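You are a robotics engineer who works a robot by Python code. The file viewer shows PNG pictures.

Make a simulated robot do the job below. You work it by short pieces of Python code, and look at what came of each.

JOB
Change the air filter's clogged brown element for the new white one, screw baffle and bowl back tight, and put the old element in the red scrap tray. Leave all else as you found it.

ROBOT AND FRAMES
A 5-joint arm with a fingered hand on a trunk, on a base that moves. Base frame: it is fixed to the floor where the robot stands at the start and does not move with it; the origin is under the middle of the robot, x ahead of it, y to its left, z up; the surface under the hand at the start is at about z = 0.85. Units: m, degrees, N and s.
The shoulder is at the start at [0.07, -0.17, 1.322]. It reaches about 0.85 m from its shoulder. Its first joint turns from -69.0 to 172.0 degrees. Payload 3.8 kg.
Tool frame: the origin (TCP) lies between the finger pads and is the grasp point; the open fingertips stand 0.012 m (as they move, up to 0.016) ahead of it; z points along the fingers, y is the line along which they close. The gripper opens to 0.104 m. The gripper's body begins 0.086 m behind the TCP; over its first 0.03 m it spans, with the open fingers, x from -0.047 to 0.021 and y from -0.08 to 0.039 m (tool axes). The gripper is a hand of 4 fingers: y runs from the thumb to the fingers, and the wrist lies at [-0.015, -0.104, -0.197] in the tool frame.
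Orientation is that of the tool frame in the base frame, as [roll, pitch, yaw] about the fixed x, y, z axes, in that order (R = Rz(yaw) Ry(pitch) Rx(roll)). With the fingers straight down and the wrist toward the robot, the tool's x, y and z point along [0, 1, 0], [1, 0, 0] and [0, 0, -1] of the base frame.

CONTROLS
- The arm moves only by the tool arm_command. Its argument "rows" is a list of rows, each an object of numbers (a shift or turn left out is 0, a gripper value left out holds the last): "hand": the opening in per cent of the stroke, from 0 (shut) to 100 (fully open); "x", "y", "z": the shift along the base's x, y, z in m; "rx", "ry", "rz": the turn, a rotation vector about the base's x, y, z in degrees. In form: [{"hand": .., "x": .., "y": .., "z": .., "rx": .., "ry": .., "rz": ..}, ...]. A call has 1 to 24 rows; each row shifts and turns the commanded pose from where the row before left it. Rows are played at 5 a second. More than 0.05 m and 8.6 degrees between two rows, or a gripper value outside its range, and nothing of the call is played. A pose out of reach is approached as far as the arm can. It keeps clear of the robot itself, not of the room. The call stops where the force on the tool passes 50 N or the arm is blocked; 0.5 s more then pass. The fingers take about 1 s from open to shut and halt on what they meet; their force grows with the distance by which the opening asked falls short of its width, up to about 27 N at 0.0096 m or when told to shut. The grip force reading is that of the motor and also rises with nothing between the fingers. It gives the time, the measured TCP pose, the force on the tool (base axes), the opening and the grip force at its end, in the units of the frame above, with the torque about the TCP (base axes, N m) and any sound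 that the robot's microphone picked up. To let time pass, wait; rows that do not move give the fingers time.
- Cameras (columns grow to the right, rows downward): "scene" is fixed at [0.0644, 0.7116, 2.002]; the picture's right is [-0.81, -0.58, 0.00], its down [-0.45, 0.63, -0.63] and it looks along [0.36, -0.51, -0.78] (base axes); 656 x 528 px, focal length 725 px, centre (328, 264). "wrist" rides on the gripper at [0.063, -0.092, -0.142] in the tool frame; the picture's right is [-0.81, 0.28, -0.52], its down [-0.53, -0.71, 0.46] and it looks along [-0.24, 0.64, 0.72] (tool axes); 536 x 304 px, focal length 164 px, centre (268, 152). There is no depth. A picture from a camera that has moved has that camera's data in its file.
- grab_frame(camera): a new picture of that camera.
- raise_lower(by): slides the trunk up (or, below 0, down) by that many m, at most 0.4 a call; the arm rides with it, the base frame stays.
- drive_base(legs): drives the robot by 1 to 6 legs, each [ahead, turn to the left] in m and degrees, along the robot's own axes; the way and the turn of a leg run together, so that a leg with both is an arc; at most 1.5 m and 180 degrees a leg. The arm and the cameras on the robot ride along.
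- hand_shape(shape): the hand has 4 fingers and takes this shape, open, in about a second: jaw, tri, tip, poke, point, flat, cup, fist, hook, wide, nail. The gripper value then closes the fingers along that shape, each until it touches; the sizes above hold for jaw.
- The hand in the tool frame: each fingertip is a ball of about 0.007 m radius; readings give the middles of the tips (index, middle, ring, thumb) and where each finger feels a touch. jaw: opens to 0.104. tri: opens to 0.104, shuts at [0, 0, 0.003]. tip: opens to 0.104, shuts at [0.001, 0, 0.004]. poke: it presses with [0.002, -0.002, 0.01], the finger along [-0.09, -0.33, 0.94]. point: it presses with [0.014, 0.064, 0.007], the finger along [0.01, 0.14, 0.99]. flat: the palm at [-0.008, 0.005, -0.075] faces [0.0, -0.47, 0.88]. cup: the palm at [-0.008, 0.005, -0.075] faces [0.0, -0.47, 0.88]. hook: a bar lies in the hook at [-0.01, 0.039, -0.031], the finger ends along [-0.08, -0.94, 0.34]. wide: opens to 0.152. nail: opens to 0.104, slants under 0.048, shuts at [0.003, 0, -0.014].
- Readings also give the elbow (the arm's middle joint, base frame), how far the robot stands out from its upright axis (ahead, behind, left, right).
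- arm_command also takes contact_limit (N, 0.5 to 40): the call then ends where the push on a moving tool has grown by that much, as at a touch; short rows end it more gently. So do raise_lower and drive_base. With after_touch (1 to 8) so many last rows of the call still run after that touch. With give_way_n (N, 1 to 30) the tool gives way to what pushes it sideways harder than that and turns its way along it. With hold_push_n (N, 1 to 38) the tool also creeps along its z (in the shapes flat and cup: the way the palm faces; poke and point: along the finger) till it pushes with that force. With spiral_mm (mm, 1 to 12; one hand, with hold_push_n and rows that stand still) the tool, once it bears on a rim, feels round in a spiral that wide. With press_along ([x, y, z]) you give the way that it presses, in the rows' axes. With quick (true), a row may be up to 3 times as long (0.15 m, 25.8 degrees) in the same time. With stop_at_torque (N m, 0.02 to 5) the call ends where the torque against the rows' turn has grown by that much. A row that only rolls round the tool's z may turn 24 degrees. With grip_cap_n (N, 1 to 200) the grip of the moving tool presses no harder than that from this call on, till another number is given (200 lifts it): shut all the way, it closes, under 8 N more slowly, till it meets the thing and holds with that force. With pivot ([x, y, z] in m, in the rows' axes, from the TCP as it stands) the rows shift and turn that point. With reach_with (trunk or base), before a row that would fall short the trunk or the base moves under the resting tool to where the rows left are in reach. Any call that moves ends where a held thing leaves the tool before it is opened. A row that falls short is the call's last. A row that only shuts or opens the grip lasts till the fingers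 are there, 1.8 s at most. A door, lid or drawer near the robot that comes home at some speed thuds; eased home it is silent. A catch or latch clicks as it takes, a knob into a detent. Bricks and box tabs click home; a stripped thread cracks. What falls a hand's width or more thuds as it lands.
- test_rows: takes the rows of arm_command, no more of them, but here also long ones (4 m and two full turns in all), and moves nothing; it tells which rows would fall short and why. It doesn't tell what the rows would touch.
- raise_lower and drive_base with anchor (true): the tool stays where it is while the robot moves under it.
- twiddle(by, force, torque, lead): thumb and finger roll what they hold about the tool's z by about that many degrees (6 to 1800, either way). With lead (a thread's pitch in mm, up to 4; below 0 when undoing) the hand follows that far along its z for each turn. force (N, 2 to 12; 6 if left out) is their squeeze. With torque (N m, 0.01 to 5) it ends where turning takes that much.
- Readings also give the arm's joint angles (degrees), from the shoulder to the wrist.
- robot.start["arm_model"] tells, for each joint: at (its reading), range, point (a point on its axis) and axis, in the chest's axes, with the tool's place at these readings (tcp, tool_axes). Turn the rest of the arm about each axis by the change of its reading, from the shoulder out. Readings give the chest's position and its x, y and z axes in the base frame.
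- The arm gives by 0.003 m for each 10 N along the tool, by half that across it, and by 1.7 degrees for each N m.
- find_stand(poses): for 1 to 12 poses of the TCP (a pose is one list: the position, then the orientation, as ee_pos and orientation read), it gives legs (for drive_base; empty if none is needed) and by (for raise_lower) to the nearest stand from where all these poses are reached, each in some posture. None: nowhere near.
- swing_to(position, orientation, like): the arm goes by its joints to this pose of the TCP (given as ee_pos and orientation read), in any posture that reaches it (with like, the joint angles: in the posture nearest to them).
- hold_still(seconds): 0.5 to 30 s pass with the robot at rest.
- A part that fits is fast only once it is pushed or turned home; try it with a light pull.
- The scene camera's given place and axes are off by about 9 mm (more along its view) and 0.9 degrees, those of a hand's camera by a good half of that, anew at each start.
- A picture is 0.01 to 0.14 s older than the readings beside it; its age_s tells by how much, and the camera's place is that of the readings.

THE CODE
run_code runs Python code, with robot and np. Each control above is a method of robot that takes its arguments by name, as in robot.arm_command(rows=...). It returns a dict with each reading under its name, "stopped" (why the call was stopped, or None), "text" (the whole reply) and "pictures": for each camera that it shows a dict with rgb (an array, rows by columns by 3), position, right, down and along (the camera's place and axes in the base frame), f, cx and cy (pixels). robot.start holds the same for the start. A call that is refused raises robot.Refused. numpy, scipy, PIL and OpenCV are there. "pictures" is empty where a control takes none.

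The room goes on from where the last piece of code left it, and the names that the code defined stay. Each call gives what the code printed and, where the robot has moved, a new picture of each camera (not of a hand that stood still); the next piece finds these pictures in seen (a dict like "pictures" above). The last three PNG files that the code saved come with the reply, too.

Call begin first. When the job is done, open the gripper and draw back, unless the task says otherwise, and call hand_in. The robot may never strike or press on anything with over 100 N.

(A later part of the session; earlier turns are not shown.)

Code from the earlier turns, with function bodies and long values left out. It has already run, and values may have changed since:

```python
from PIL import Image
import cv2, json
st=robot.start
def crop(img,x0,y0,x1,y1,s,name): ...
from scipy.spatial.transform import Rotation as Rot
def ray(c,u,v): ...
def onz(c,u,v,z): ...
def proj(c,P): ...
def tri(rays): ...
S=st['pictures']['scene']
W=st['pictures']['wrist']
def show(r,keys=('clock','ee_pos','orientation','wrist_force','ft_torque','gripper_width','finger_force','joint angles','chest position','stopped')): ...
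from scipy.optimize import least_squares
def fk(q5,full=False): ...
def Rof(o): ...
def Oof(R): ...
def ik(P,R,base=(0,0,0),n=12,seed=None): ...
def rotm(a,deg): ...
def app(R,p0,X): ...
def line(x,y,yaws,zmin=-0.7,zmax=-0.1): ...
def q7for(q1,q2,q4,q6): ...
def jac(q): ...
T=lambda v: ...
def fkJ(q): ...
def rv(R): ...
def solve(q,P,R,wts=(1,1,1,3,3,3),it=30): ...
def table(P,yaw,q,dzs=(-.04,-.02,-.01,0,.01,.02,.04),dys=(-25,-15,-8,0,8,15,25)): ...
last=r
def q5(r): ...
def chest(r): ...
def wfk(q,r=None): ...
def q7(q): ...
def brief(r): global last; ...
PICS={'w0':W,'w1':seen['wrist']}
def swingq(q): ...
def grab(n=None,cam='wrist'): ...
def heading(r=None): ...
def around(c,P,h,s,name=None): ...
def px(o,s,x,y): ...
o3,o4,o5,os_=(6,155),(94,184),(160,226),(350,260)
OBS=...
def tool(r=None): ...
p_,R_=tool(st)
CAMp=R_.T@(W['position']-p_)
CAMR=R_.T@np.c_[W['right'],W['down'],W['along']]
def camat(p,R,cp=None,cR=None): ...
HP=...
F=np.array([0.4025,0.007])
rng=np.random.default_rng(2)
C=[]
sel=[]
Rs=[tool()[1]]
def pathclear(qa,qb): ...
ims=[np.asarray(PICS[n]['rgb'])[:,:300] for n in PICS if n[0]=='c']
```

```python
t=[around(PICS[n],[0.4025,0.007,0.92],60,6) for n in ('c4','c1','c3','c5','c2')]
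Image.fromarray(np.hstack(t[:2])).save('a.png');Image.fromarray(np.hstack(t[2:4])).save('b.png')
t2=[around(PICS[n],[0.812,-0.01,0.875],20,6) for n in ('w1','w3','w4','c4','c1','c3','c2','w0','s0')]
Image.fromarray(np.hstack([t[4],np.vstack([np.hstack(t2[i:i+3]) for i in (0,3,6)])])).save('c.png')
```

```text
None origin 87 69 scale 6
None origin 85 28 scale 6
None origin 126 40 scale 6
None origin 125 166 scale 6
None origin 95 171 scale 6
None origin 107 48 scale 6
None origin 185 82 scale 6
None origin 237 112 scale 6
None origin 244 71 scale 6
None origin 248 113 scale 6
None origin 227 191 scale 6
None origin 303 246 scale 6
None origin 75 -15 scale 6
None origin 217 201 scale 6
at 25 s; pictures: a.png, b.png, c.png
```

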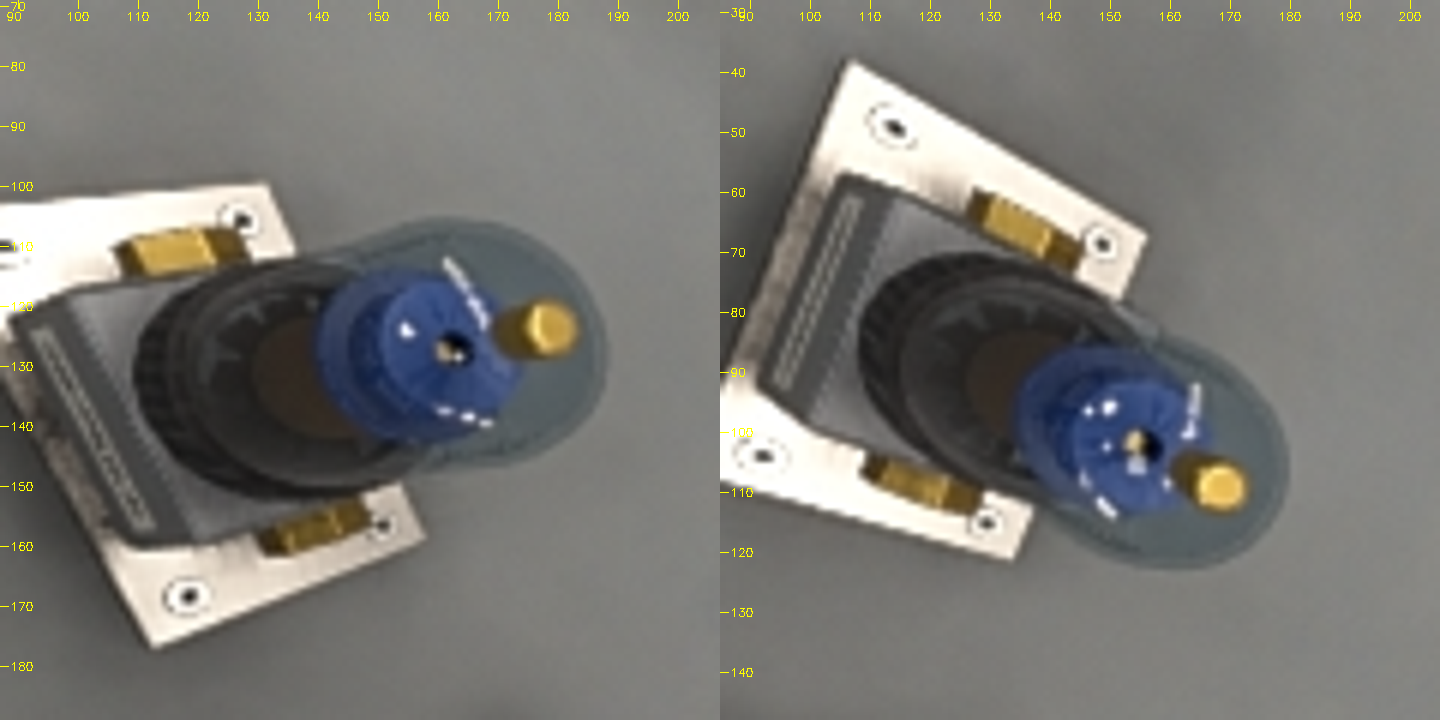

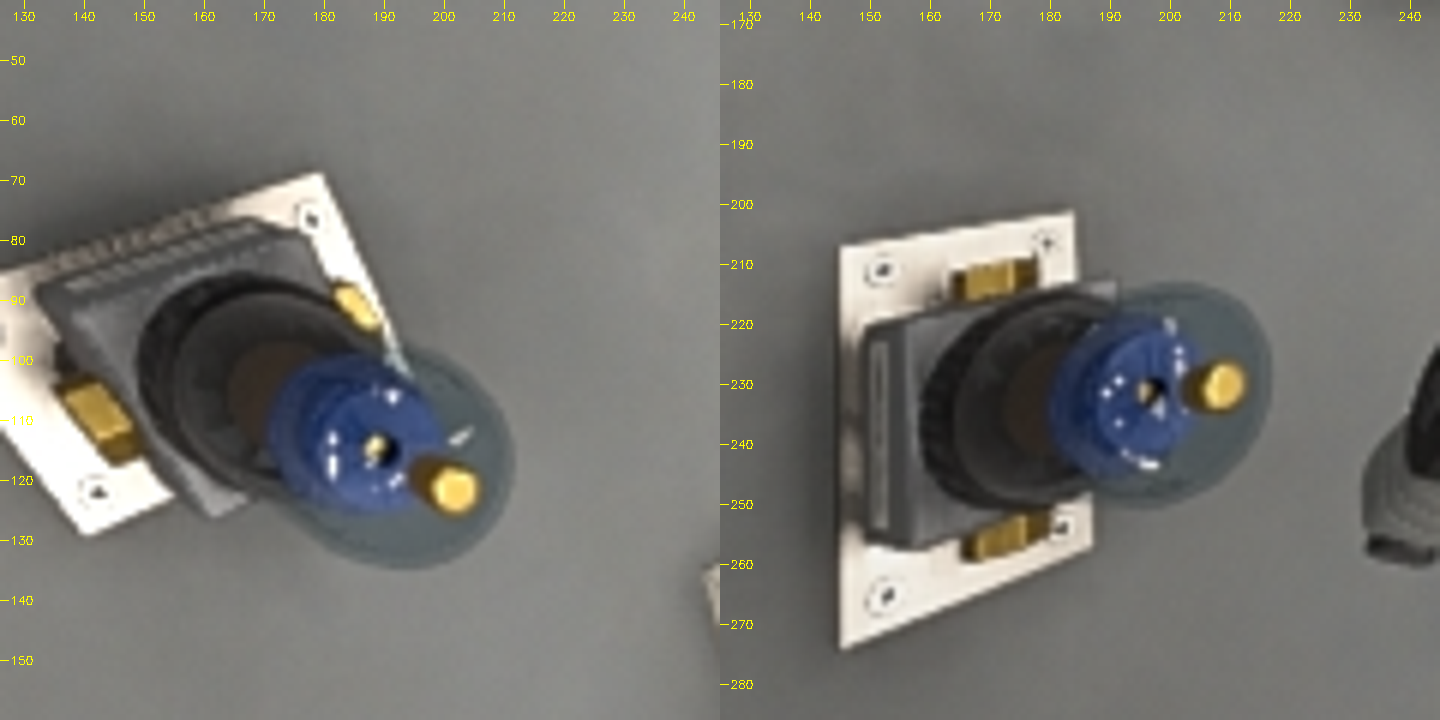

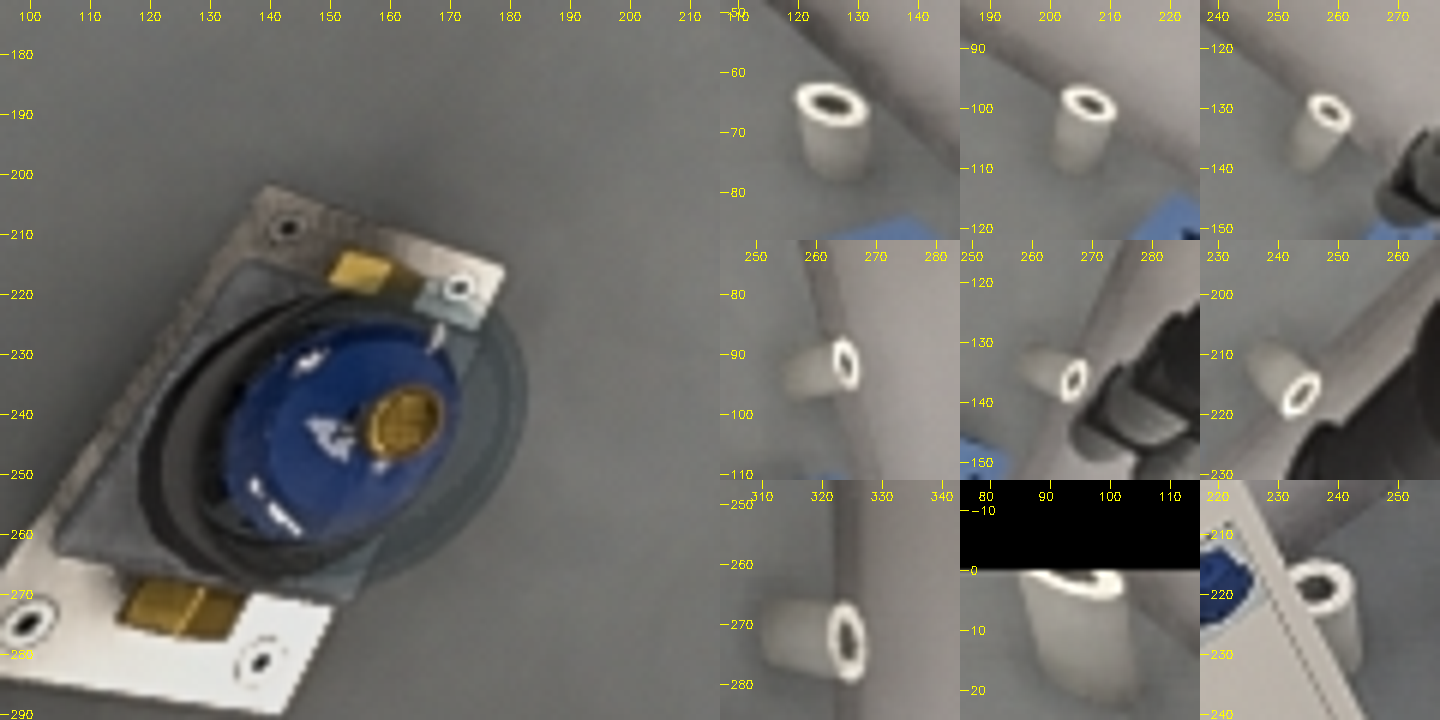

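```python
def add(n,o,dx,dy=0,s=6,**kw):
    for k,(x,y) in kw.items(): OBS.setdefault(k,{})[n]=px(o,s,x-dx,y-dy)
add('c4',(87,69),0,top=(551,328),A=(242,220),C=(189,596),D=(383,525),cA=(268,182),cC=(153,650),cD=(427,538),hole=(455,349))
add('c1',(85,28),720,top=(1221,487),A=(1103,244),B=(895,127),C=(763,456),D=(987,523),cA=(1149,235),cB=(849,58),cD=(1015,561),hole=(1144,446))
add('c3',(126,40),0,top=(455,490),B=(312,219),D=(98,492),cB=(322,171),cD=(86,537),hole=(383,450))
add('c5',(125,166),720,top=(1223,385),A=(1047,243),B=(883,270),C=(887,596),D=(1062,527),cA=(1075,209),cB=(839,245),cC=(839,651),cD=(1093,546),hole=(1153,391))
add('c2',(95,171),0,top=(406,422),A=(460,287),B=(288,228),C=(28,623),D=(261,662),cA=(505,266),cB=(266,184),cD=(283,714))
add('w3',o3,0,hole=(320,355))
for n,o,dx,dy,xy in [('w1',(107,48),720,0,(832,104)),('w3',(185,82),960,0,(1090,104)),('w4',(237,112),1200,0,(1330,113)),('c4',(244,71),720,240,(846,363)),('c1',(248,113),960,240,(1074,381)),('c3',(227,191),1200,240,(1301,395)),('c2',(303,246),720,480,(847,642)),('s0',(217,201),1200,480,(1317,588))]:
    add(n,o,dx,dy,white=xy)
def Mof(c): return np.c_[c['right'],c['down'],c['along']]
def corr(c,x):
    M=Mof(c);M2=M@Rot.from_rotvec(x[3:6]).as_matrix();d=dict(c)
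    d.update(position=np.array(c['position'])+M@x[:3],right=M2[:,0],down=M2[:,1],along=M2[:,2]);return d
names=[k for k in OBS if k!='stem'];views=sorted({n for k in names for n in OBS[k] if n[0]!='s'})
X0=np.array([tri([ray(PICS[n],*uv) for n,uv in OBS[k].items()])[0] for k in names])
def res(x,k1on=0):
    cw=x[:6];cs=x[6:12];X=x[14:14+3*len(names)].reshape(-1,3);V=x[14+3*len(names):].reshape(-1,6);out=[]
    cams={n:corr(corr(PICS[n],cw),V[i]) for i,n in enumerate(views)};cams['s0']=corr(S,cs)
    for i,k in enumerate(names):
        for n,uv in OBS[k].items():
            p=proj(cams[n],X[i])
            if n[0]!='s':
                d=(p-[268,152])/164;p=np.array([268,152])+164*d*(1+x[12]*(d@d)+x[13])
            out+=list((p-uv)/0.3)
    out+=list(cw[:3]/0.004)+list(cw[3:]/0.007)+list(cs[:3]/0.008)+list(cs[3:]/0.012)+[x[12]/(0.02 if k1on else 1e-5),x[13]/(0.02 if k1on else 1e-5)]
    out+=list((V[:,:3]/0.0005).ravel())+list((V[:,3:]/0.002).ravel())
    return np.array(out)
for k1 in (1,0):
    s=least_squares(res,np.r_[np.zeros(14),X0.ravel(),np.zeros(6*len(views))],args=(k1,),x_scale=0.001)
    cov=np.linalg.inv(s.jac.T@s.jac);sd=np.sqrt(np.diag(cov))
    print('cost',s.cost,len(s.fun),s.x[:14],sd[:14])
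    for i,k in enumerate(names):print(k,s.x[14+3*i:17+3*i],sd[14+3*i:17+3*i])
CW=s.x[:6];CS=s.x[6:12]
```

```text
cost 26.244389917570047 220 [ 0.008  -0.0028  0.0062 -0.0072  0.0046  0.0021  0.0049 -0.0045  0.0027
  0.0055 -0.0005  0.0041 -0.0017  0.0002] [0.0006 0.0004 0.0009 0.0016 0.0019 0.002  0.0051 0.0051 0.0043 0.0037
 0.0038 0.0031 0.0014 0.0032]
top [0.4107 0.0002 0.9933] [0.0006 0.0004 0.001 ]
A [0.438  0.0379 0.8567] [0.0008 0.0006 0.0017]
B [0.3943 0.044  0.8566] [0.0007 0.0006 0.0016]
C [ 0.3831 -0.0376  0.856 ] [0.0007 0.0006 0.0017]
D [ 0.4269 -0.0436  0.8561] [0.0008 0.0006 0.0018]
cA [0.4489 0.0452 0.8546] [0.0009 0.0006 0.0016]
cB [0.3859 0.0537 0.8537] [0.0007 0.0006 0.0016]
cC [ 0.3723 -0.0452  0.8536] [0.0007 0.0006 0.0018]
cD [ 0.4355 -0.0533  0.8535] [0.0009 0.0006 0.0018]
hole [0.4103 0.0001 0.9632] [0.0007 0.0005 0.0011]
white [ 0.8172 -0.0227  0.8854] [0.0021 0.0009 0.0017]
cost 27.237238402148833 220 [ 0.0081 -0.0028  0.0061 -0.0074  0.004   0.0022  0.0051 -0.0049  0.003
  0.0052 -0.0007  0.0044 -0.      0.    ] [0.0005 0.0004 0.0008 0.0016 0.0015 0.002  0.0051 0.005  0.0043 0.0037
 0.0037 0.0031 0.     0.    ]
top [0.4108 0.0001 0.9931] [0.0006 0.0004 0.0009]
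A [0.4381 0.0379 0.8564] [0.0008 0.0006 0.0016]
B [0.3944 0.044  0.8562] [0.0007 0.0006 0.0016]
C [ 0.3833 -0.0376  0.8556] [0.0007 0.0006 0.0017]
D [ 0.4269 -0.0436  0.8559] [0.0008 0.0005 0.0017]
cA [0.449  0.0452 0.8542] [0.0008 0.0006 0.0016]
cB [0.3861 0.0537 0.8531] [0.0007 0.0006 0.0015]
cC [ 0.3724 -0.0452  0.8532] [0.0007 0.0006 0.0017]
cD [ 0.4356 -0.0533  0.8533] [0.0008 0.0006 0.0018]
hole [0.4104 0.0001 0.9629] [0.0007 0.0005 0.0011]
white [ 0.8174 -0.0227  0.8851] [0.002  0.0009 0.0014]
at 25 s; pictures: none, as the robot has not moved
```

```python
F=np.array([0.4107,0.0002])
def cal(c): return corr(c,CS if c['f']>500 else CW)
def overlay(c,P,h,s,circles,name=None,pts=()):
    c=cal(c);u,v=proj(c,P);x0=int(round(u))-h;y0=int(round(v))-h
    a=np.array(Image.fromarray(np.asarray(c['rgb']).astype(np.uint8)).crop((x0,y0,x0+2*h,y0+2*h)).resize((2*h*s,2*h*s),Image.BICUBIC))
    a=(255*(a/255.)**0.75).astype(np.uint8)
    cols=[(255,0,0),(0,255,0),(255,255,0),(255,0,255),(0,255,255),(255,128,0),(255,255,255)]
    for j,ci in enumerate(circles):
        x,y,z,rad=ci[:4];Rr=ci[4] if len(ci)>4 else np.eye(3)
        for t in np.linspace(0,2*np.pi,48,endpoint=False):
            q=(proj(c,np.array([x,y,z])+Rr@[rad*np.cos(t),rad*np.sin(t),0])-[x0,y0])*s
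            cv2.circle(a,(int(q[0]),int(q[1])),1,cols[j%7],-1)
    for Pq in pts:
        q=(proj(c,Pq)-[x0,y0])*s;cv2.drawMarker(a,(int(q[0]),int(q[1])),(0,255,0),cv2.MARKER_CROSS,10,1)
    if name:Image.fromarray(a).save(name)
    return a
cs=[(*F,0.888,0.027),(*F,0.902,0.027),(*F,0.967,0.024),(*F,0.963,0.0125),(*F,0.948,0.018),(*F,0.912,0.012)]
Image.fromarray(np.hstack([overlay(PICS['c4'],[*F,0.93],50,7,cs),overlay(PICS['s0'],[*F,0.93],35,10,cs)])).save('a.png')
Image.fromarray(np.hstack([overlay(PICS['w3'],[*F,0.94],50,7,cs),overlay(PICS['c1'],[*F,0.93],50,7,cs)])).save('b.png')
```

```text
at 25 s; pictures: a.png, b.png
```

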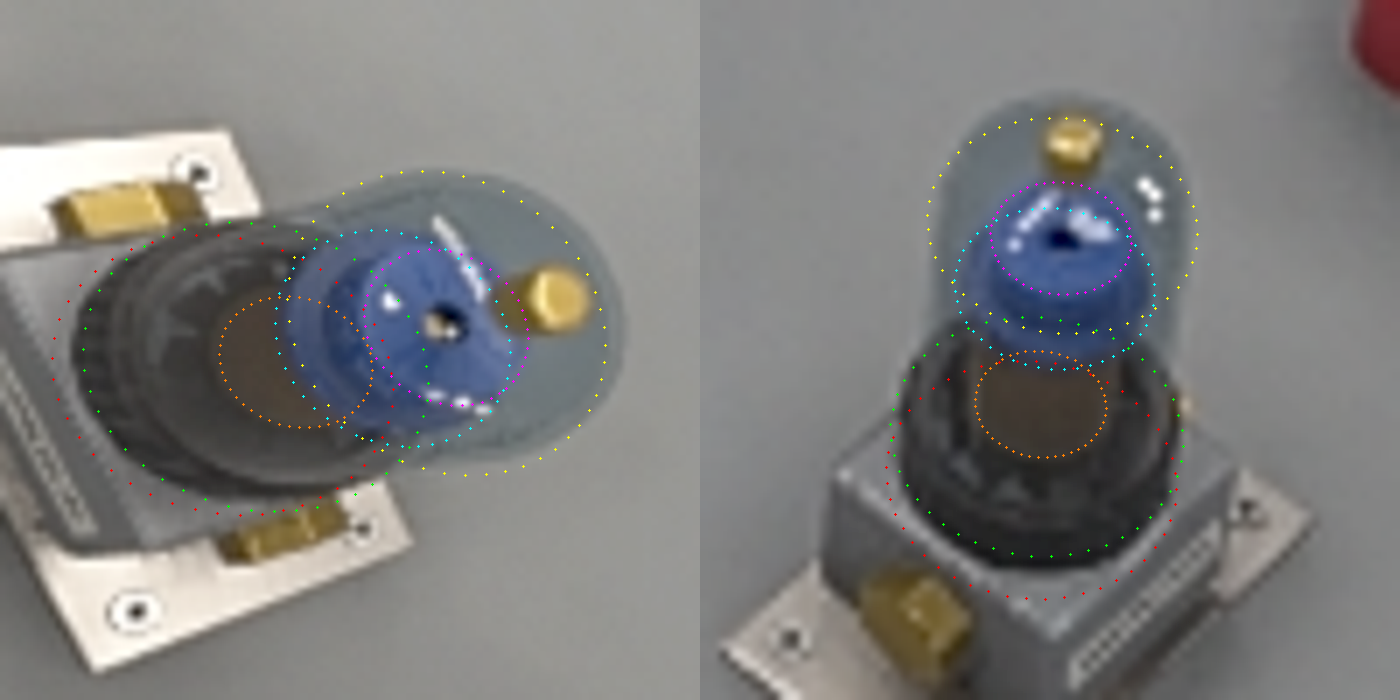

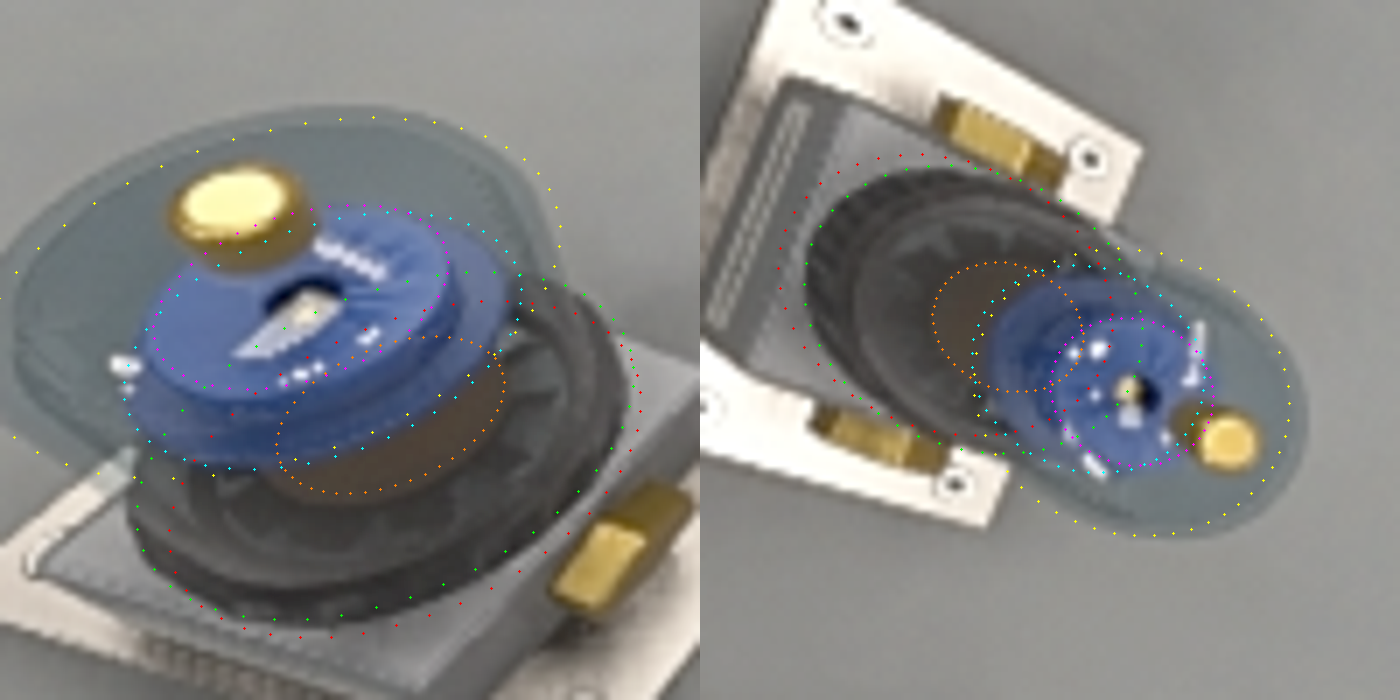

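```python
def wsolve(q,P,R,wts,r=None):
    c,Rc=chest(r or last);return solve(q,Rc.T@(np.array(P)-c),Rc.T@R,wts)
def rows_from(poses,hand=None):
    rows=[]
    for (pa,Ra),(pb,Rb) in zip(poses[:-1],poses[1:]):
        d=pb-pa;w=rv(Rb@Ra.T);row=dict(x=d[0],y=d[1],z=d[2],rx=w[0],ry=w[1],rz=w[2])
        row={k:float(v) for k,v in row.items()}
        if hand is not None: row['hand']=hand
        rows.append(row)
    return rows
def plan(P,yaw=None,step=0.01,astep=4,wts=(10,10,10,1,1,0.3),R=None,n=None,verbose=True):
    q=q5(last);pm,Rm=wfk(q);p,Rn=tool()
    Rt=R if R is not None else Rof([180,0,last['orientation'][2] if yaw is None else yaw])
    dP=np.array(P)-p;dR=rv(Rt@Rn.T)
    n=n or max(1,int(np.ceil(max(np.linalg.norm(dP)/step,np.linalg.norm(dR)/astep))))
    poses=[(pm,Rm)];worst=np.zeros(6)
    for k in range(1,n+1):
        t=k/n;q,e=wsolve(q,pm+dP*t,Rot.from_rotvec(np.radians(dR*t)).as_matrix()@Rm,wts)
        poses.append(wfk(q));worst=np.maximum(worst,abs(e))
    if verbose: print('plan n',n,'q',np.round(q,1),'end err',np.round(e,1),'worst',np.round(worst,1))
    return rows_from(poses),q,worst
def run(rows,**kw):
    for i in range(0,len(rows),24):
        r=robot.arm_command(rows=rows[i:i+24],**kw)
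        if r['stopped'] or 'out of reach' in r['text']: break
    brief(r);return r
def go(P,yaw=None,step=0.01,astep=4,wts=(10,10,10,1,1,0.3),R=None,maxtilt=3,**kw):
    rows,q,w=plan(P,yaw,step,astep,wts,R)
    assert w[:3].max()<3 and w[3:5].max()<maxtilt,'path not feasible'
    return run(rows,**kw)
r=robot.hand_shape(shape='tip');brief(r);print(r['fingertips'])
qw=np.array([-44,56,118,-52,82.])
for z in (0.96,0.99,1.01,1.02,1.03,1.04,1.05,1.06):
    for wz in (0.3,0.03):
        qq,e=wsolve(qw,[*F,z],Rof([180,0,111]),(10,10,10,1,1,wz));print(z,np.round(qq,1),np.round(e,1))
```

```text
clock: 25.5 | ee_pos: [0.4731, 0.0576, 1.0504] | orientation: [178.6, 9.4, 165.9] | wrist_force: [0.6, 0.1, 0.0] | ft_torque: [-0.02, -0.01, 0.0] | gripper_width: 0.1037 | finger_force: 0.0 | joint angles: [-51.0, 90.3, 0.0, 109.2, 0.0, -13.0, 67.8] | chest position: [-0.0846, -0.0004, 1.483]
[[-0.0007, 0.058, 0.0029], [-0.009, -0.0044, -0.0426], [-0.0259, -0.0076, -0.0512], [0.0, -0.0597, 0.0016]]
0.96 [-39.4  47.6 113.  -49.3  72.1] [-0.   0.  -0.  -0.1 -0.1 -0.3]
0.96 [-39.8  48.  112.8 -48.2  71.5] [-0.   0.  -0.  -0.  -0.  -1.5]
0.99 [-43.3  55.  118.8 -52.8  80.3] [ 0.  -0.   0.   0.1  0.2  0.1]
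0.99 [-41.8  53.  119.2 -56.7  81.2] [ 0.  -0.   0.   0.1  0.1  4.1]
1.01 [-46.8  62.1 122.3 -54.3  87.8] [ 0.   0.  -0.   0.1  0.2 -0.2]
1.01 [-47.9  63.7 121.9 -52.1  87.8] [ 0.   0.  -0.   0.   0.  -2.6]
1.02 [-48.9  66.5 124.  -55.1  92.6] [ 0.   0.  -0.   0.   0.1 -0.2]
1.02 [-49.2  66.9 123.9 -54.7  92.7] [ 0.   0.  -0.   0.   0.  -0.7]
1.03 [-51.3  71.4 125.8 -56.5  98.4] [-0.  -0.   0.  -0.  -0.2  0.4]
1.03 [-50.9  70.8 125.8 -57.   98.3] [-0. -0.  0. -0. -0.  1.]
1.04 [-53.8  77.  127.6 -58.5 105.4] [-0.  -0.   0.   0.1 -0.4  1.7]
1.04 [-53.2  75.7 127.7 -59.3 105. ] [-0.  -0.   0.   0.  -0.   2.8]
1.05 [-56.9  83.5 129.5 -61.3 114.1] [-0.  -0.   0.   0.4 -0.5  3.8]
1.05 [-56.3  82.3 129.6 -61.8 114.1] [-0. -0.  0.  0. -0.  5.]
1.06 [-54.9  80.7 131.5 -64.2 111.3] [-1.2 -7.   3.2  0.8  0.3  4.4]
1.06 [-61.3  92.  131.5 -65.  127.6] [-0.8 -1.9  0.6 -0.1  0.2  8.1]
at 26 s; pictures: scene, wrist
```

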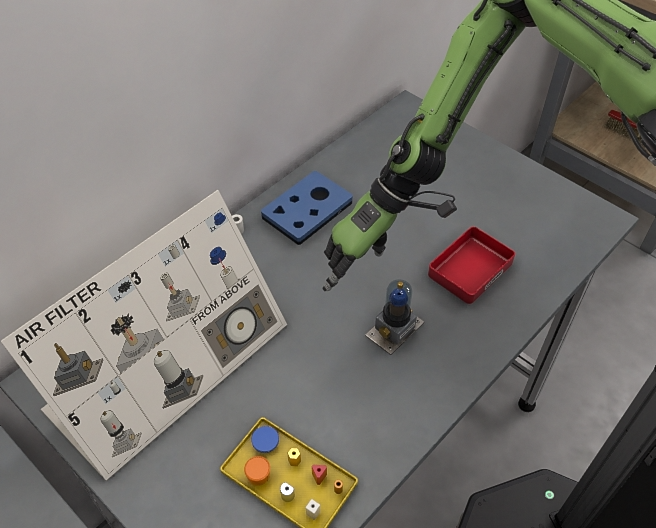

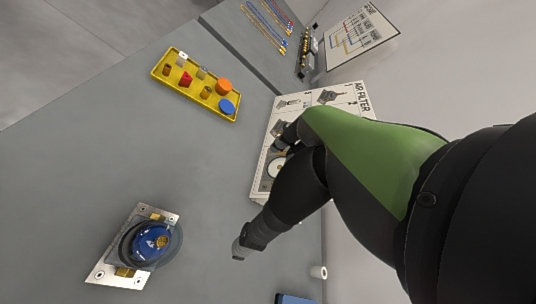

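```python
r=robot.hand_shape(shape='tri');brief(r);print(r['fingertips'])
qq,e=wsolve(qw,[*F,1.035],Rof([180,0,110]),(10,10,10,1,1,0.1));print(qq,e,pathclear(q5(last),qq))
swingq(qq)
go([*F,1.02],111)
c=grab('a1')
overlay(c,[*F,0.96],70,6,[(*F,0.893,0.0255),(*F,0.975,0.0225),(*F,0.993,0.005)],'a.png')
```

```text
clock: 26.4 | ee_pos: [0.4731, 0.0576, 1.0504] | orientation: [178.7, 9.4, 166.0] | wrist_force: [-0.2, -0.3, -0.7] | ft_torque: [0.02, 0.0, -0.01] | gripper_width: 0.0992 | finger_force: 0.0 | joint angles: [-51.0, 90.4, 0.0, 109.2, 0.0, -13.0, 67.8] | chest position: [-0.0846, -0.0003, 1.483]
[[0.0094, 0.0591, 0.0027], [-0.0094, 0.0546, 0.0045], [-0.0248, -0.0069, -0.0551], [-0.0002, -0.0602, 0.002]]
[-52.0098  73.1991 126.7832 -58.0802 101.5274] [-0.     -0.      0.     -0.0006 -0.0286  0.8648] (np.float64(1.0213578261929388), np.float64(0.5367584445114333))
clock: 28.2 | ee_pos: [0.411, -0.0002, 1.0348] | orientation: [-179.9, -0.2, 109.1] | wrist_force: [-0.6, -0.1, 0.9] | ft_torque: [-0.01, -0.02, 0.02] | gripper_width: 0.1016 | finger_force: 0.0 | joint angles: [-52.1, 73.3, 0.0, 126.7, 0.0, -57.8, 101.8] | chest position: [-0.0837, 0.0001, 1.4821]
plan n 2 q [-48.8  66.2 124.1 -55.2  92.2] end err [ 0.   0.  -0.   0.   0.1 -0.2] worst [0.  0.  0.  0.  0.1 0.2]
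clock: 29.2 | ee_pos: [0.4109, 0.0001, 1.0189] | orientation: [179.8, 0.3, 111.1] | wrist_force: [-0.3, -0.5, -0.5] | ft_torque: [-0.02, 0.01, -0.01] | gripper_width: 0.1016 | finger_force: 0.0 | joint angles: [-48.4, 65.6, 0.0, 124.1, 0.0, -55.7, 91.6] | chest position: [-0.0837, 0.0003, 1.4821]
at 29 s; pictures: scene, wrist, a.png
```

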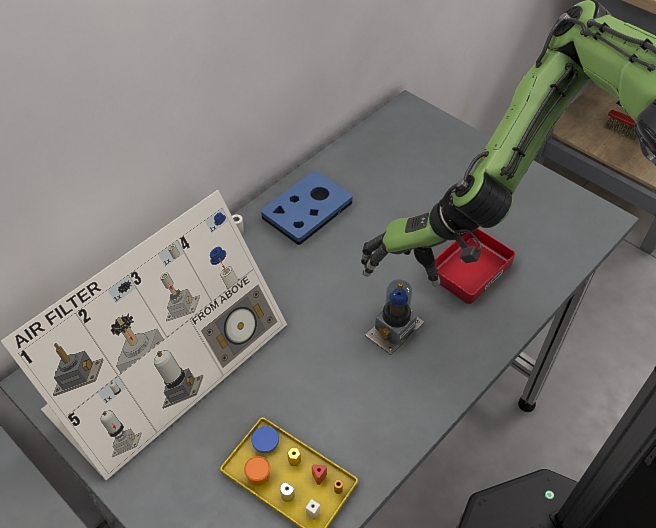

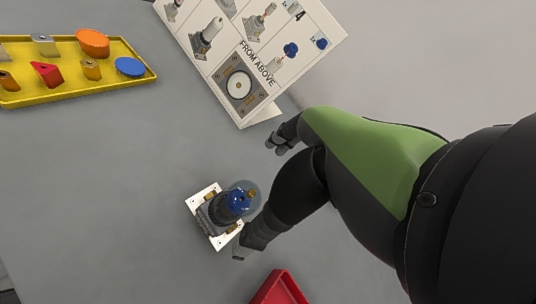

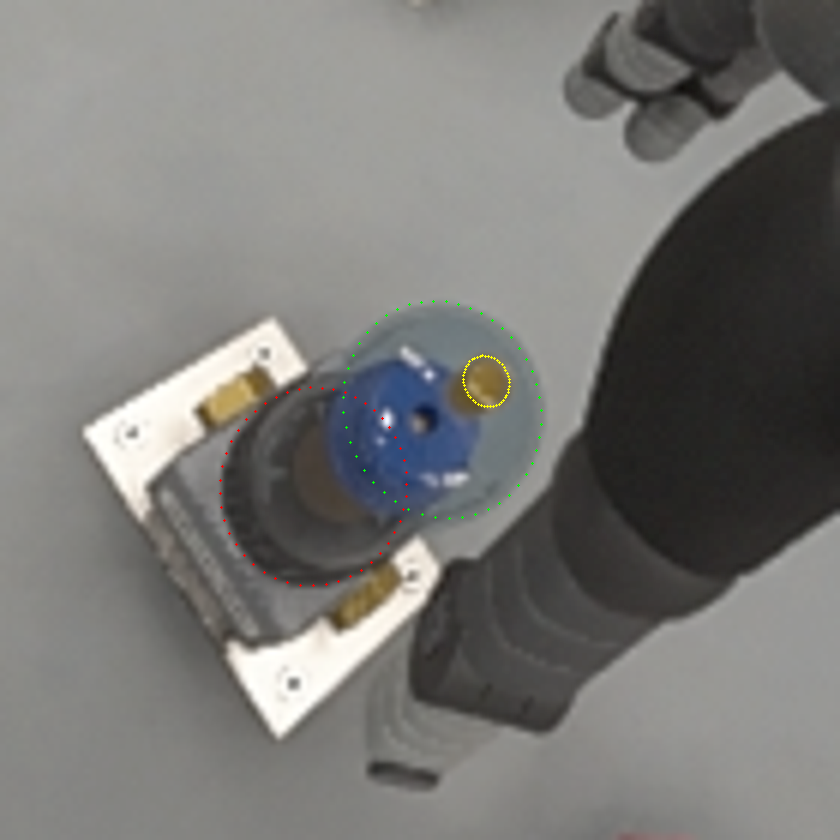

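```python
go([*F,0.98],111,step=0.008,contact_limit=5)
brief(robot.raise_lower(by=-0.016,contact_limit=5))
for yw in (85,90,100,111,120,130,135,140):
    qq,e=wsolve(q5(last),[*F,0.964],Rof([180,0,yw]),(10,10,10,1,1,3));print(yw,np.round(qq,1),np.round(e,1))
print(robot.test_rows(rows=[{'rz':-5}]*4)['text']);print(robot.test_rows(rows=[{'rz':5}]*4)['text'])
```

```text
plan n 5 q [-42.   52.3 117.1 -51.9  77.6] end err [ 0.  -0.   0.   0.   0.1  0.1] worst [0.  0.  0.  0.1 0.2 0.1]
clock: 31.1 | ee_pos: [0.4098, 0.0, 0.9809] | orientation: [-180.0, -0.3, 111.1] | wrist_force: [-0.9, -0.2, 0.5] | ft_torque: [0.02, 0.01, 0.0] | gripper_width: 0.1016 | finger_force: 0.1 | joint angles: [-42.5, 53.0, 0.0, 117.3, 0.0, -51.5, 78.3] | chest position: [-0.0838, -0.0, 1.4821]
clock: 32.6 | ee_pos: [0.4093, -0.0004, 0.9664] | orientation: [-180.0, -0.3, 111.1] | wrist_force: [0.2, 0.3, -0.5] | ft_torque: [0.05, 0.01, 0.01] | gripper_width: 0.1016 | finger_force: 0.1 | joint angles: [-42.4, 52.7, 0.0, 117.2, 0.0, -51.5, 77.9] | chest position: [-0.0839, -0.0006, 1.4693]
85 [-32.4  42.3 117.7 -74.2  86.4] [-0.   0.  -0.  -2.1 -0.9 -0. ]
90 [-34.2  43.9 117.8 -70.1  84.2] [-0.   0.  -0.  -1.6 -0.9 -0. ]
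100 [-37.8  47.3 117.5 -61.6  80.3] [-0.   0.  -0.  -0.7 -0.6 -0. ]
111 [-41.6  51.6 116.5 -51.6  76.6] [ 0. -0.  0.  0.  0.  0.]
120 [-44.5  55.3 115.2 -43.1  73.7] [ 0.  -0.  -0.   0.3  0.6  0. ]
130 [-47.2  59.3 113.1 -33.4  70.3] [ 0.   0.  -0.   0.3  1.3  0. ]
135 [-48.4  61.1 111.8 -28.6  68.3] [ 0.   0.  -0.   0.3  1.7  0. ]
140 [-49.3  62.6 110.4 -23.8  66. ] [ 0.   0.  -0.   0.3  2.2  0. ]
would fall short: row 4 (row 4: the arm can't take that pose from this posture; short by 0.002 m and 5.0 degrees; no clear posture reaches the last pose from here; it does with the base -0.1 m ahead and 0.0 to the left; with reach_with the robot looks for a place from which the rows are in reach)
fingertips at the last pose, as now bent (base frame): [[0.468, 0.01, 0.963], [0.468, -0.007, 0.962], [0.403, -0.025, 1.021], [0.349, -0.001, 0.964]]
every row is in reach
fingertips at the last pose, as now bent (base frame): [[0.448, 0.046, 0.963], [0.459, 0.033, 0.962], [0.42, -0.023, 1.021], [0.364, -0.039, 0.964]]
at 33 s; pictures: scene, wrist
```

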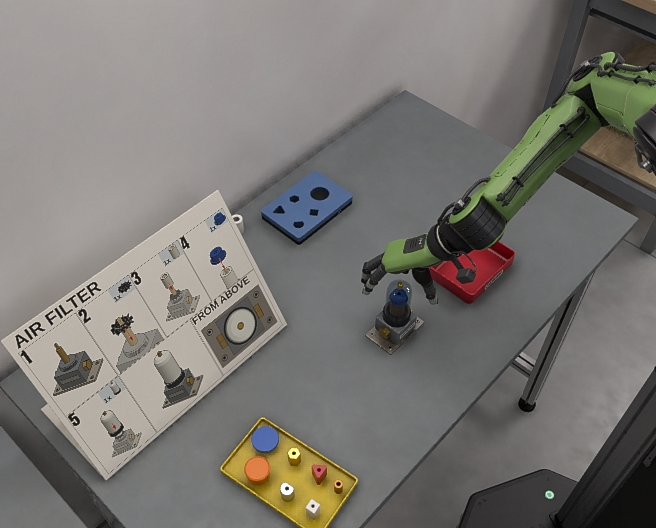

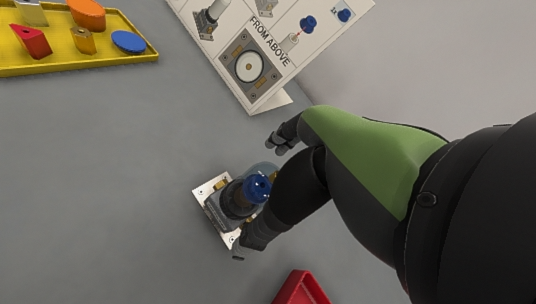

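```python
go([*F,0.972],105)
brief(robot.raise_lower(by=-0.008))
go([*F,0.964],100)
go([*F,0.964],100)
r=robot.arm_command(rows=[{'hand':60}]*3);brief(r);print(r['fingertips'])
r=robot.arm_command(rows=[{'hand':0}]+[{}]*3,grip_cap_n=6);print(r['text']);last=r
```

```text
plan n 2 q [-40.5  51.2 118.8 -58.1  80.5] end err [-0.   0.  -0.  -0.1 -0.1 -0.1] worst [0.  0.  0.  0.1 0.1 0.1]
clock: 33.4 | ee_pos: [0.4111, 0.0005, 0.971] | orientation: [-179.8, 0.1, 104.9] | wrist_force: [0.4, -0.6, -0.2] | ft_torque: [-0.02, -0.02, -0.03] | gripper_width: 0.1016 | finger_force: 0.0 | joint angles: [-40.5, 51.1, 0.0, 118.7, 0.0, -58.2, 80.5] | chest position: [-0.0842, -0.0003, 1.4694]
clock: 34.0 | ee_pos: [0.4094, 0.0003, 0.963] | orientation: [-179.8, 0.2, 105.0] | wrist_force: [-0.5, -0.3, 0.0] | ft_torque: [0.0, 0.02, 0.02] | gripper_width: 0.1016 | finger_force: 0.0 | joint angles: [-40.5, 51.0, 0.0, 118.7, 0.0, -58.2, 80.4] | chest position: [-0.085, 0.0, 1.4602]
plan n 2 q [-38.9  49.5 119.1 -62.2  82.4] end err [-0.   0.  -0.  -0.3 -0.2 -0.3] worst [0.  0.  0.  0.3 0.2 0.3]
clock: 34.8 | ee_pos: [0.4108, 0.0006, 0.9651] | orientation: [-179.6, 0.1, 100.4] | wrist_force: [0.9, -0.6, -0.3] | ft_torque: [0.01, 0.0, 0.03] | gripper_width: 0.1016 | finger_force: 0.0 | joint angles: [-38.8, 49.3, 0.0, 119.0, 0.0, -62.3, 82.0] | chest position: [-0.085, -0.0008, 1.461]
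plan n 1 q [-38.9  49.2 118.8 -62.   82.1] end err [-0.   0.  -0.  -0.3 -0.3 -0.4] worst [0.  0.  0.  0.3 0.3 0.4]
clock: 35.4 | ee_pos: [0.412, 0.0001, 0.9632] | orientation: [-179.6, 0.0, 100.3] | wrist_force: [0.4, 0.1, -0.3] | ft_torque: [-0.01, -0.04, -0.02] | gripper_width: 0.1016 | finger_force: 0.1 | joint angles: [-38.8, 49.2, 0.0, 118.9, 0.0, -62.1, 81.9] | chest position: [-0.0849, -0.0009, 1.461]
clock: 36.8 | ee_pos: [0.4124, 0.0, 0.9631] | orientation: [-179.6, 0.0, 100.3] | wrist_force: [0.0, 0.0, -0.8] | mean force: [-0.13, 0.35, -0.05] | ft_torque: [0.02, 0.01, -0.03] | gripper_width: 0.0621 | finger_force: 0.1 | joint angles: [-38.8, 49.3, 0.0, 118.8, 0.0, -62.1, 81.9] | chest position: [-0.0848, -0.0009, 1.461]
[[0.0095, 0.0371, 0.004], [-0.009, 0.0379, 0.0039], [-0.0248, -0.0069, -0.0551], [0.0005, -0.0391, 0.0033]]
clock: 39.4
ee_pos: [0.4122, -0.0006, 0.962]
orientation: [-179.6, 0.0, 100.3]
wrist_force: [0.8, -0.8, 1.6]
mean force: [0.52, -0.04, 0.24]
ft_torque: [0.02, -0.01, 0.0]
gripper_width: 0.0383
finger_force: 6.6
shape: tri
fingertips: [[0.0094, 0.0261, 0.004], [-0.009, 0.0258, 0.0036], [-0.025, -0.0036, -0.0646], [-0.0003, -0.0292, 0.0033]]
touch: [[0.0083, 0.0206, 0.004], [-0.007, 0.0208, 0.004], -, [0.0015, -0.0228, 0.0034]]
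joint angles: [-38.8, 49.3, 0.0, 118.8, 0.0, -62.1, 81.9]
elbow: [0.2389, -0.2876, 1.2707]
joints allow a turn about the tool's z of: [0.0, -10.0]
trunk travel left (down, up): [-0.911, 0.029]
robot x, y, heading: [-0.0846, -0.0014, 54.3]
stands out: [0.339, 0.272, 0.309, 0.505]
chest position: [-0.0846, -0.001, 1.461]
chest axes: [[0.5817, 0.8134, 0.0], [-0.8134, 0.5817, 0.0004], [0.0003, -0.0002, 1.0]]
at 39 s; pictures: scene, wrist
```

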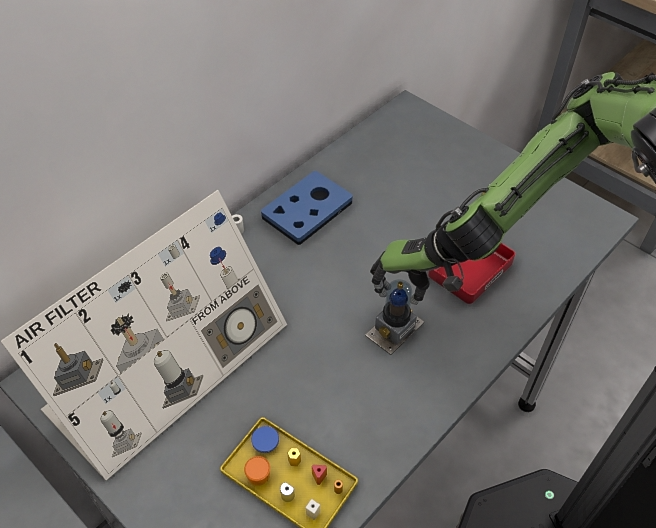

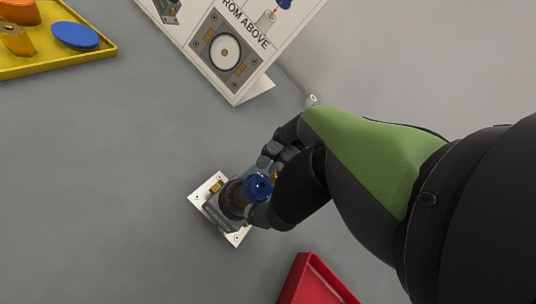

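```python
def mini(r,tag=''):
    global last;last=r
    print(tag,'t',r['clock'],np.array(r['ee_pos']),r['orientation'],'F',r.get('mean force',r['wrist_force']),'T',r['ft_torque'],'w',r['gripper_width'],'g',r['finger_force'],r['stopped'] or '',[l for l in r['text'].split('\n') if l.startswith(('out of','sound','heard'))] or '')
def run(rows,**kw):
    for i in range(0,len(rows),24):
        r=robot.arm_command(rows=rows[i:i+24],**kw)
        if r['stopped'] or 'out of reach' in r['text']: break
    mini(r);return r
def turn(d,astep=2,P=None,**kw):
    p,R=tool();P=p if P is None else P
    rows,q,w=plan(P,last['orientation'][2]+d,0.01,astep,(10,10,10,1,1,3),verbose=False)
    assert w[:3].max()<1 and w[3:5].max()<2.5,w
    return run(rows,**kw)
KNOWN=set(r.keys())
mini(robot.arm_command(rows=[{'hand':0}]*3,grip_cap_n=22))
Pg=np.array(last['ee_pos'])
for k in range(7):
    r=turn(4,P=Pg,stop_at_torque=1.0);print(r['fingertips'],set(r.keys())-KNOWN)
    if r['stopped'] or abs(r['ft_torque'][2])>1.2: break
```

```text
t 40.3 [ 0.4119 -0.0004  0.9618] [-179.6, 0.0, 100.4] F [0.38, -0.73, 0.18] T [0.01, -0.01, 0.04] w 0.0346 g 21.8  
 t 41.1 [ 0.412 -0.001  0.962] [-179.8, -0.1, 103.9] F [2.6, -1.2, 0.0] T [-0.03, -0.01, -0.08] w 0.0346 g 22.5  
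[[0.0081, 0.0262, 0.0045], [-0.0104, 0.024, 0.0035], [-0.025, -0.0036, -0.0646], [0.002, -0.0268, 0.0024]] set()
 t 42.0 [ 0.4122 -0.0009  0.9618] [180.0, 0.0, 107.7] F [1.6, -4.5, 2.1] T [-0.05, 0.08, -0.26] w 0.0345 g 22.2  
[[0.0081, 0.0262, 0.0045], [-0.0104, 0.024, 0.0035], [-0.025, -0.0036, -0.0646], [0.0037, -0.0271, 0.0031]] set()
 t 42.7 [ 0.4123 -0.001   0.9618] [179.8, 0.1, 111.5] F [2.0, -5.3, 2.6] T [-0.03, 0.1, -0.37] w 0.0344 g 21.8  
[[0.0081, 0.0262, 0.0045], [-0.0104, 0.024, 0.0035], [-0.025, -0.0036, -0.0646], [0.0037, -0.0271, 0.0031]] set()
 t 43.6 [ 0.412  -0.0002  0.9618] [179.6, -0.1, 115.3] F [1.0, -4.2, 2.5] T [-0.05, 0.07, -0.4] w 0.0342 g 22.1  
[[0.0081, 0.0262, 0.0045], [-0.0104, 0.024, 0.0035], [-0.025, -0.0036, -0.0646], [0.0014, -0.0271, 0.003]] set()
 t 44.7 [0.4109 0.002  0.9629] [179.3, -0.1, 119.9] F [1.5, -1.9, 0.6] T [0.0, 0.01, -0.1] w 0.0335 g 22.3  
[[0.0096, 0.0253, 0.0042], [-0.0089, 0.0254, 0.0035], [-0.025, -0.0036, -0.0646], [-0.0056, -0.027, 0.0031]] set()
 t 45.7 [ 0.4119 -0.0008  0.963 ] [179.4, -0.2, 124.1] F [1.2, 0.2, 2.7] T [-0.02, 0.01, -0.08] w 0.0336 g 21.7  
[[0.0096, 0.0253, 0.0042], [-0.0089, 0.0254, 0.0035], [-0.025, -0.0036, -0.0646], [-0.0015, -0.0282, 0.0026]] set()
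 t 46.7 [ 0.4112 -0.0003  0.9623] [179.2, 0.2, 128.1] F [1.1, -1.4, 7.2] T [-0.04, 0.08, -0.11] w 0.0343 g 22.3  
[[0.0091, 0.0257, 0.0036], [-0.0089, 0.0254, 0.0035], [-0.025, -0.0036, -0.0646], [0.0011, -0.0265, 0.0028]] set()
at 47 s; pictures: scene, wrist
```

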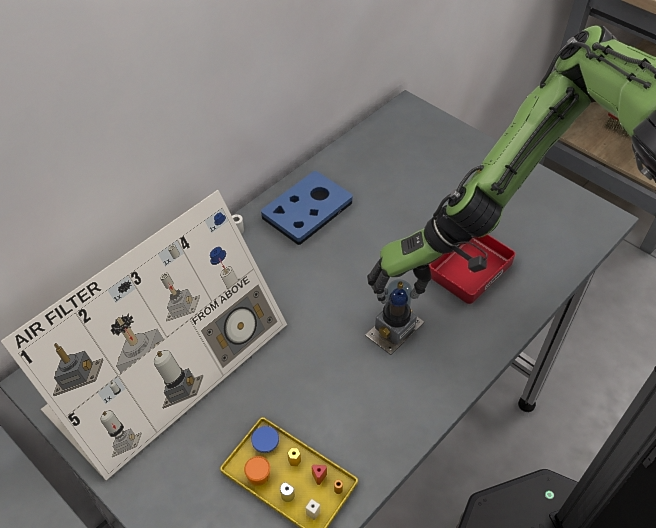

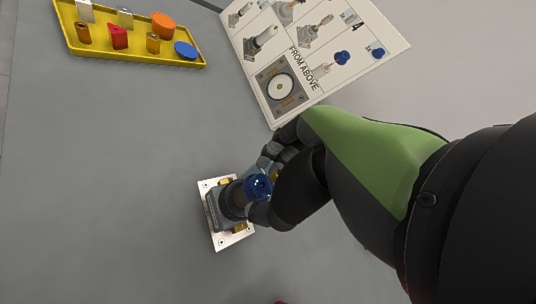

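```python
def hand(v,n=3,**kw):
    r=robot.arm_command(rows=[{'hand':v}]+[{}]*(n-1),**kw);mini(r,'hand');return r
def trunk(by,**kw):
    r=robot.raise_lower(by=float(by),**kw);mini(r,'trunk');return r
def chestz(): return last['chest position'][2]
hand(75)
go([*F,0.966],111)
trunk(1.484-chestz())
go([*F,1.025],111)
r=robot.hand_shape(shape='tip');mini(r)
hand(70);print(last['fingertips'])
go([*F,0.988],111,step=0.008,contact_limit=4)
trunk(-0.02,contact_limit=4)
go([*F,0.968],111)
print(last['fingertips'],last['chest position'])
```

```text
hand t 49.7 [ 0.4114 -0.0004  0.9628] [179.5, 0.2, 128.2] F [0.18, 0.04, 0.29] T [0.03, -0.01, 0.0] w 0.0798 g 0.0  
plan n 5 q [-43.1  54.7 118.2 -52.4  80. ] end err [ 0.  -0.   0.   0.1  0.1  0. ] worst [0.  0.  0.  0.1 0.1 0. ]
 t 51.8 [0.4112 0.0011 0.9645] [179.8, 0.0, 110.8] F [1.7, -0.8, -0.2] T [0.0, 0.02, 0.0] w 0.08 g 0.2  
trunk t 52.8 [0.4125 0.     0.988 ] [179.8, 0.0, 110.8] F [-0.1, 0.3, 0.0] T [0.02, 0.0, 0.02] w 0.08 g 0.1  
plan n 4 q [-49.6  67.7 124.7 -55.7  94.1] end err [-0.  -0.   0.  -0.  -0.   0.1] worst [0.  0.  0.  0.1 0.1 0.1]
 t 54.0 [0.4114 0.0006 1.0228] [179.8, 0.1, 110.8] F [0.2, -0.6, -0.3] T [-0.01, 0.0, -0.02] w 0.08 g 0.0  
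 t 54.9 [0.4109 0.0004 1.0228] [179.8, 0.0, 110.8] F [-0.9, -0.1, 0.3] T [0.05, 0.0, 0.01] w 0.0954 g 0.0  
hand t 56.6 [0.411  0.0004 1.0228] [179.8, 0.0, 110.8] F [0.06, -0.09, 0.04] T [0.01, 0.0, 0.02] w 0.0763 g 0.0  
[[0.0005, 0.043, 0.004], [-0.0084, -0.0031, -0.0466], [-0.0249, -0.0071, -0.055], [0.0004, -0.0439, 0.0023]]
plan n 5 q [-42.9  54.2 118.4 -52.7  79.4] end err [ 0.  -0.   0.   0.1  0.2  0.1] worst [0.  0.  0.  0.1 0.2 0.2]
 t 58.4 [ 0.4107 -0.0009  0.9896] [179.9, 0.0, 111.5] F [0.0, 0.7, -1.0] T [0.01, 0.02, 0.0] w 0.077 g 0.1  
trunk t 60.4 [ 0.41   -0.001   0.9695] [179.9, 0.0, 111.5] F [-0.7, 0.5, 0.0] T [0.0, 0.0, 0.04] w 0.077 g 0.2  
plan n 1 q [-42.7  53.8 118.2 -52.7  79.1] end err [ 0.  -0.   0.   0.1  0.2  0.1] worst [0.  0.  0.  0.1 0.2 0.1]
 t 61.0 [0.4109 0.0005 0.9686] [179.8, -0.2, 110.7] F [0.2, -0.6, 0.9] T [0.01, 0.05, 0.0] w 0.077 g 0.1  
[[0.0005, 0.043, 0.004], [-0.0084, -0.0038, -0.0481], [-0.0249, -0.0071, -0.055], [-0.0007, -0.0446, 0.0033]] [-0.0841, -0.0003, 1.4649]
at 61 s; pictures: scene, wrist
```

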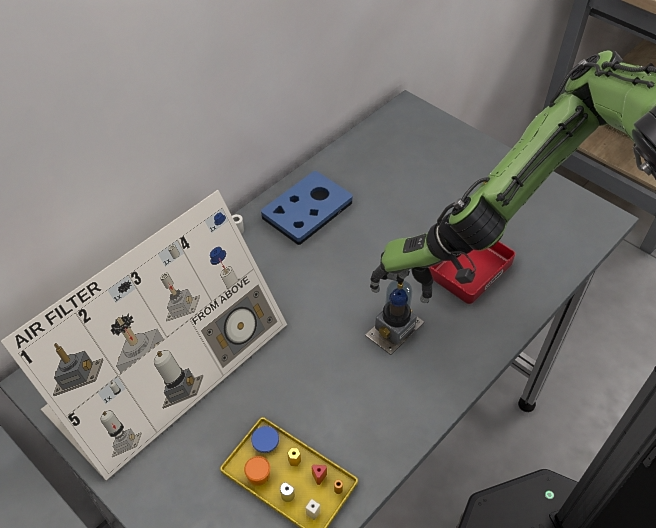

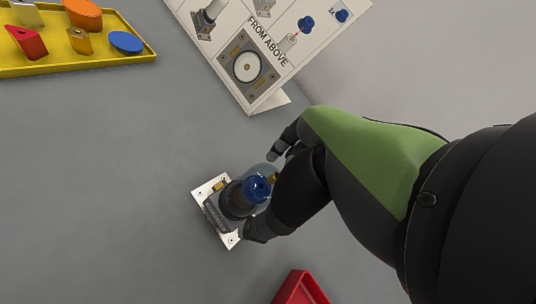

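```python
grab('b0');grab('sb0','scene')
r=robot.twiddle(by=-90,force=8,torque=0.25,lead=-2);last=r;print(r['text'])
```

```text
clock: 65.3
ee_pos: [0.4114, 0.0005, 0.9685]
orientation: [179.7, -0.1, 110.7]
wrist_force: [0.2, 0.5, -0.4]
mean force: [1.5, 0.64, -0.08]
ft_torque: [-0.04, 0.0, -0.01]
gripper_width: 0.0403
finger_force: 7.6
shape: tip
fingertips: [[-0.0003, 0.0272, 0.0044], [-0.009, -0.0027, -0.0591], [-0.0242, -0.0054, -0.0647], [-0.0011, -0.0275, 0.003]]
touch: [[0.0, 0.0226, 0.0043], -, -, [-0.0005, -0.0224, 0.0029]]
joint angles: [-42.6, 53.8, 0.0, 118.0, 0.0, -52.6, 79.3]
elbow: [0.2518, -0.2942, 1.2982]
trunk travel left (down, up): [-0.917, 0.023]
robot x, y, heading: [-0.0846, -0.0014, 54.3]
stands out: [0.337, 0.272, 0.309, 0.522]
chest position: [-0.0839, 0.0002, 1.4649]
chest axes: [[0.5816, 0.8135, -0.0003], [-0.8135, 0.5816, 0.0004], [0.0005, 0.0, 1.0]]
fingers rolled: 0.0
strokes: 0
stopped: the wrist has no room to roll
at 65 s; pictures: scene, wrist
```

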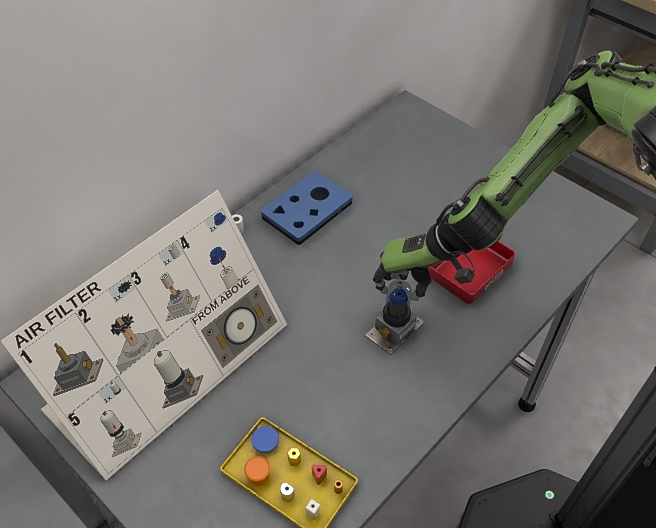

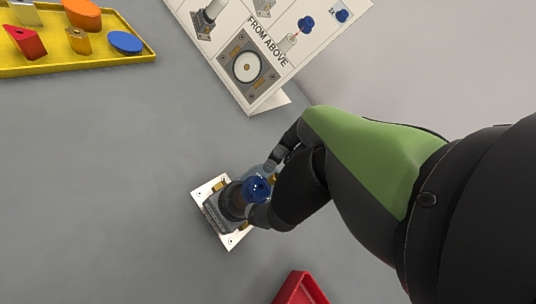

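```python
def tw(**kw):
    r=robot.twiddle(**kw);mini(r,'tw');print('   ',[l for l in r['text'].split('\n') if l.startswith(('fingers rolled','strokes','stopped','fingertips','touch')) or not any(l.startswith(k) for k in KNOWN)]);return r
r=tw(by=-90,force=8)
```

```text
tw t 74.2 [0.4123 0.0001 0.9683] [179.7, -0.1, 110.7] F [1.1, -0.1, -1.1] T [0.01, -0.04, 0.0] w 0.0495 g 0.1  
    ['fingertips: [[0.0016, 0.0307, 0.004], [-0.0097, -0.0033, -0.0519], [-0.0249, -0.0057, -0.0595], [-0.0017, -0.0333, 0.0028]]', 'fingers rolled: -91.0', 'strokes: 4']
at 74 s; pictures: scene, wrist
```

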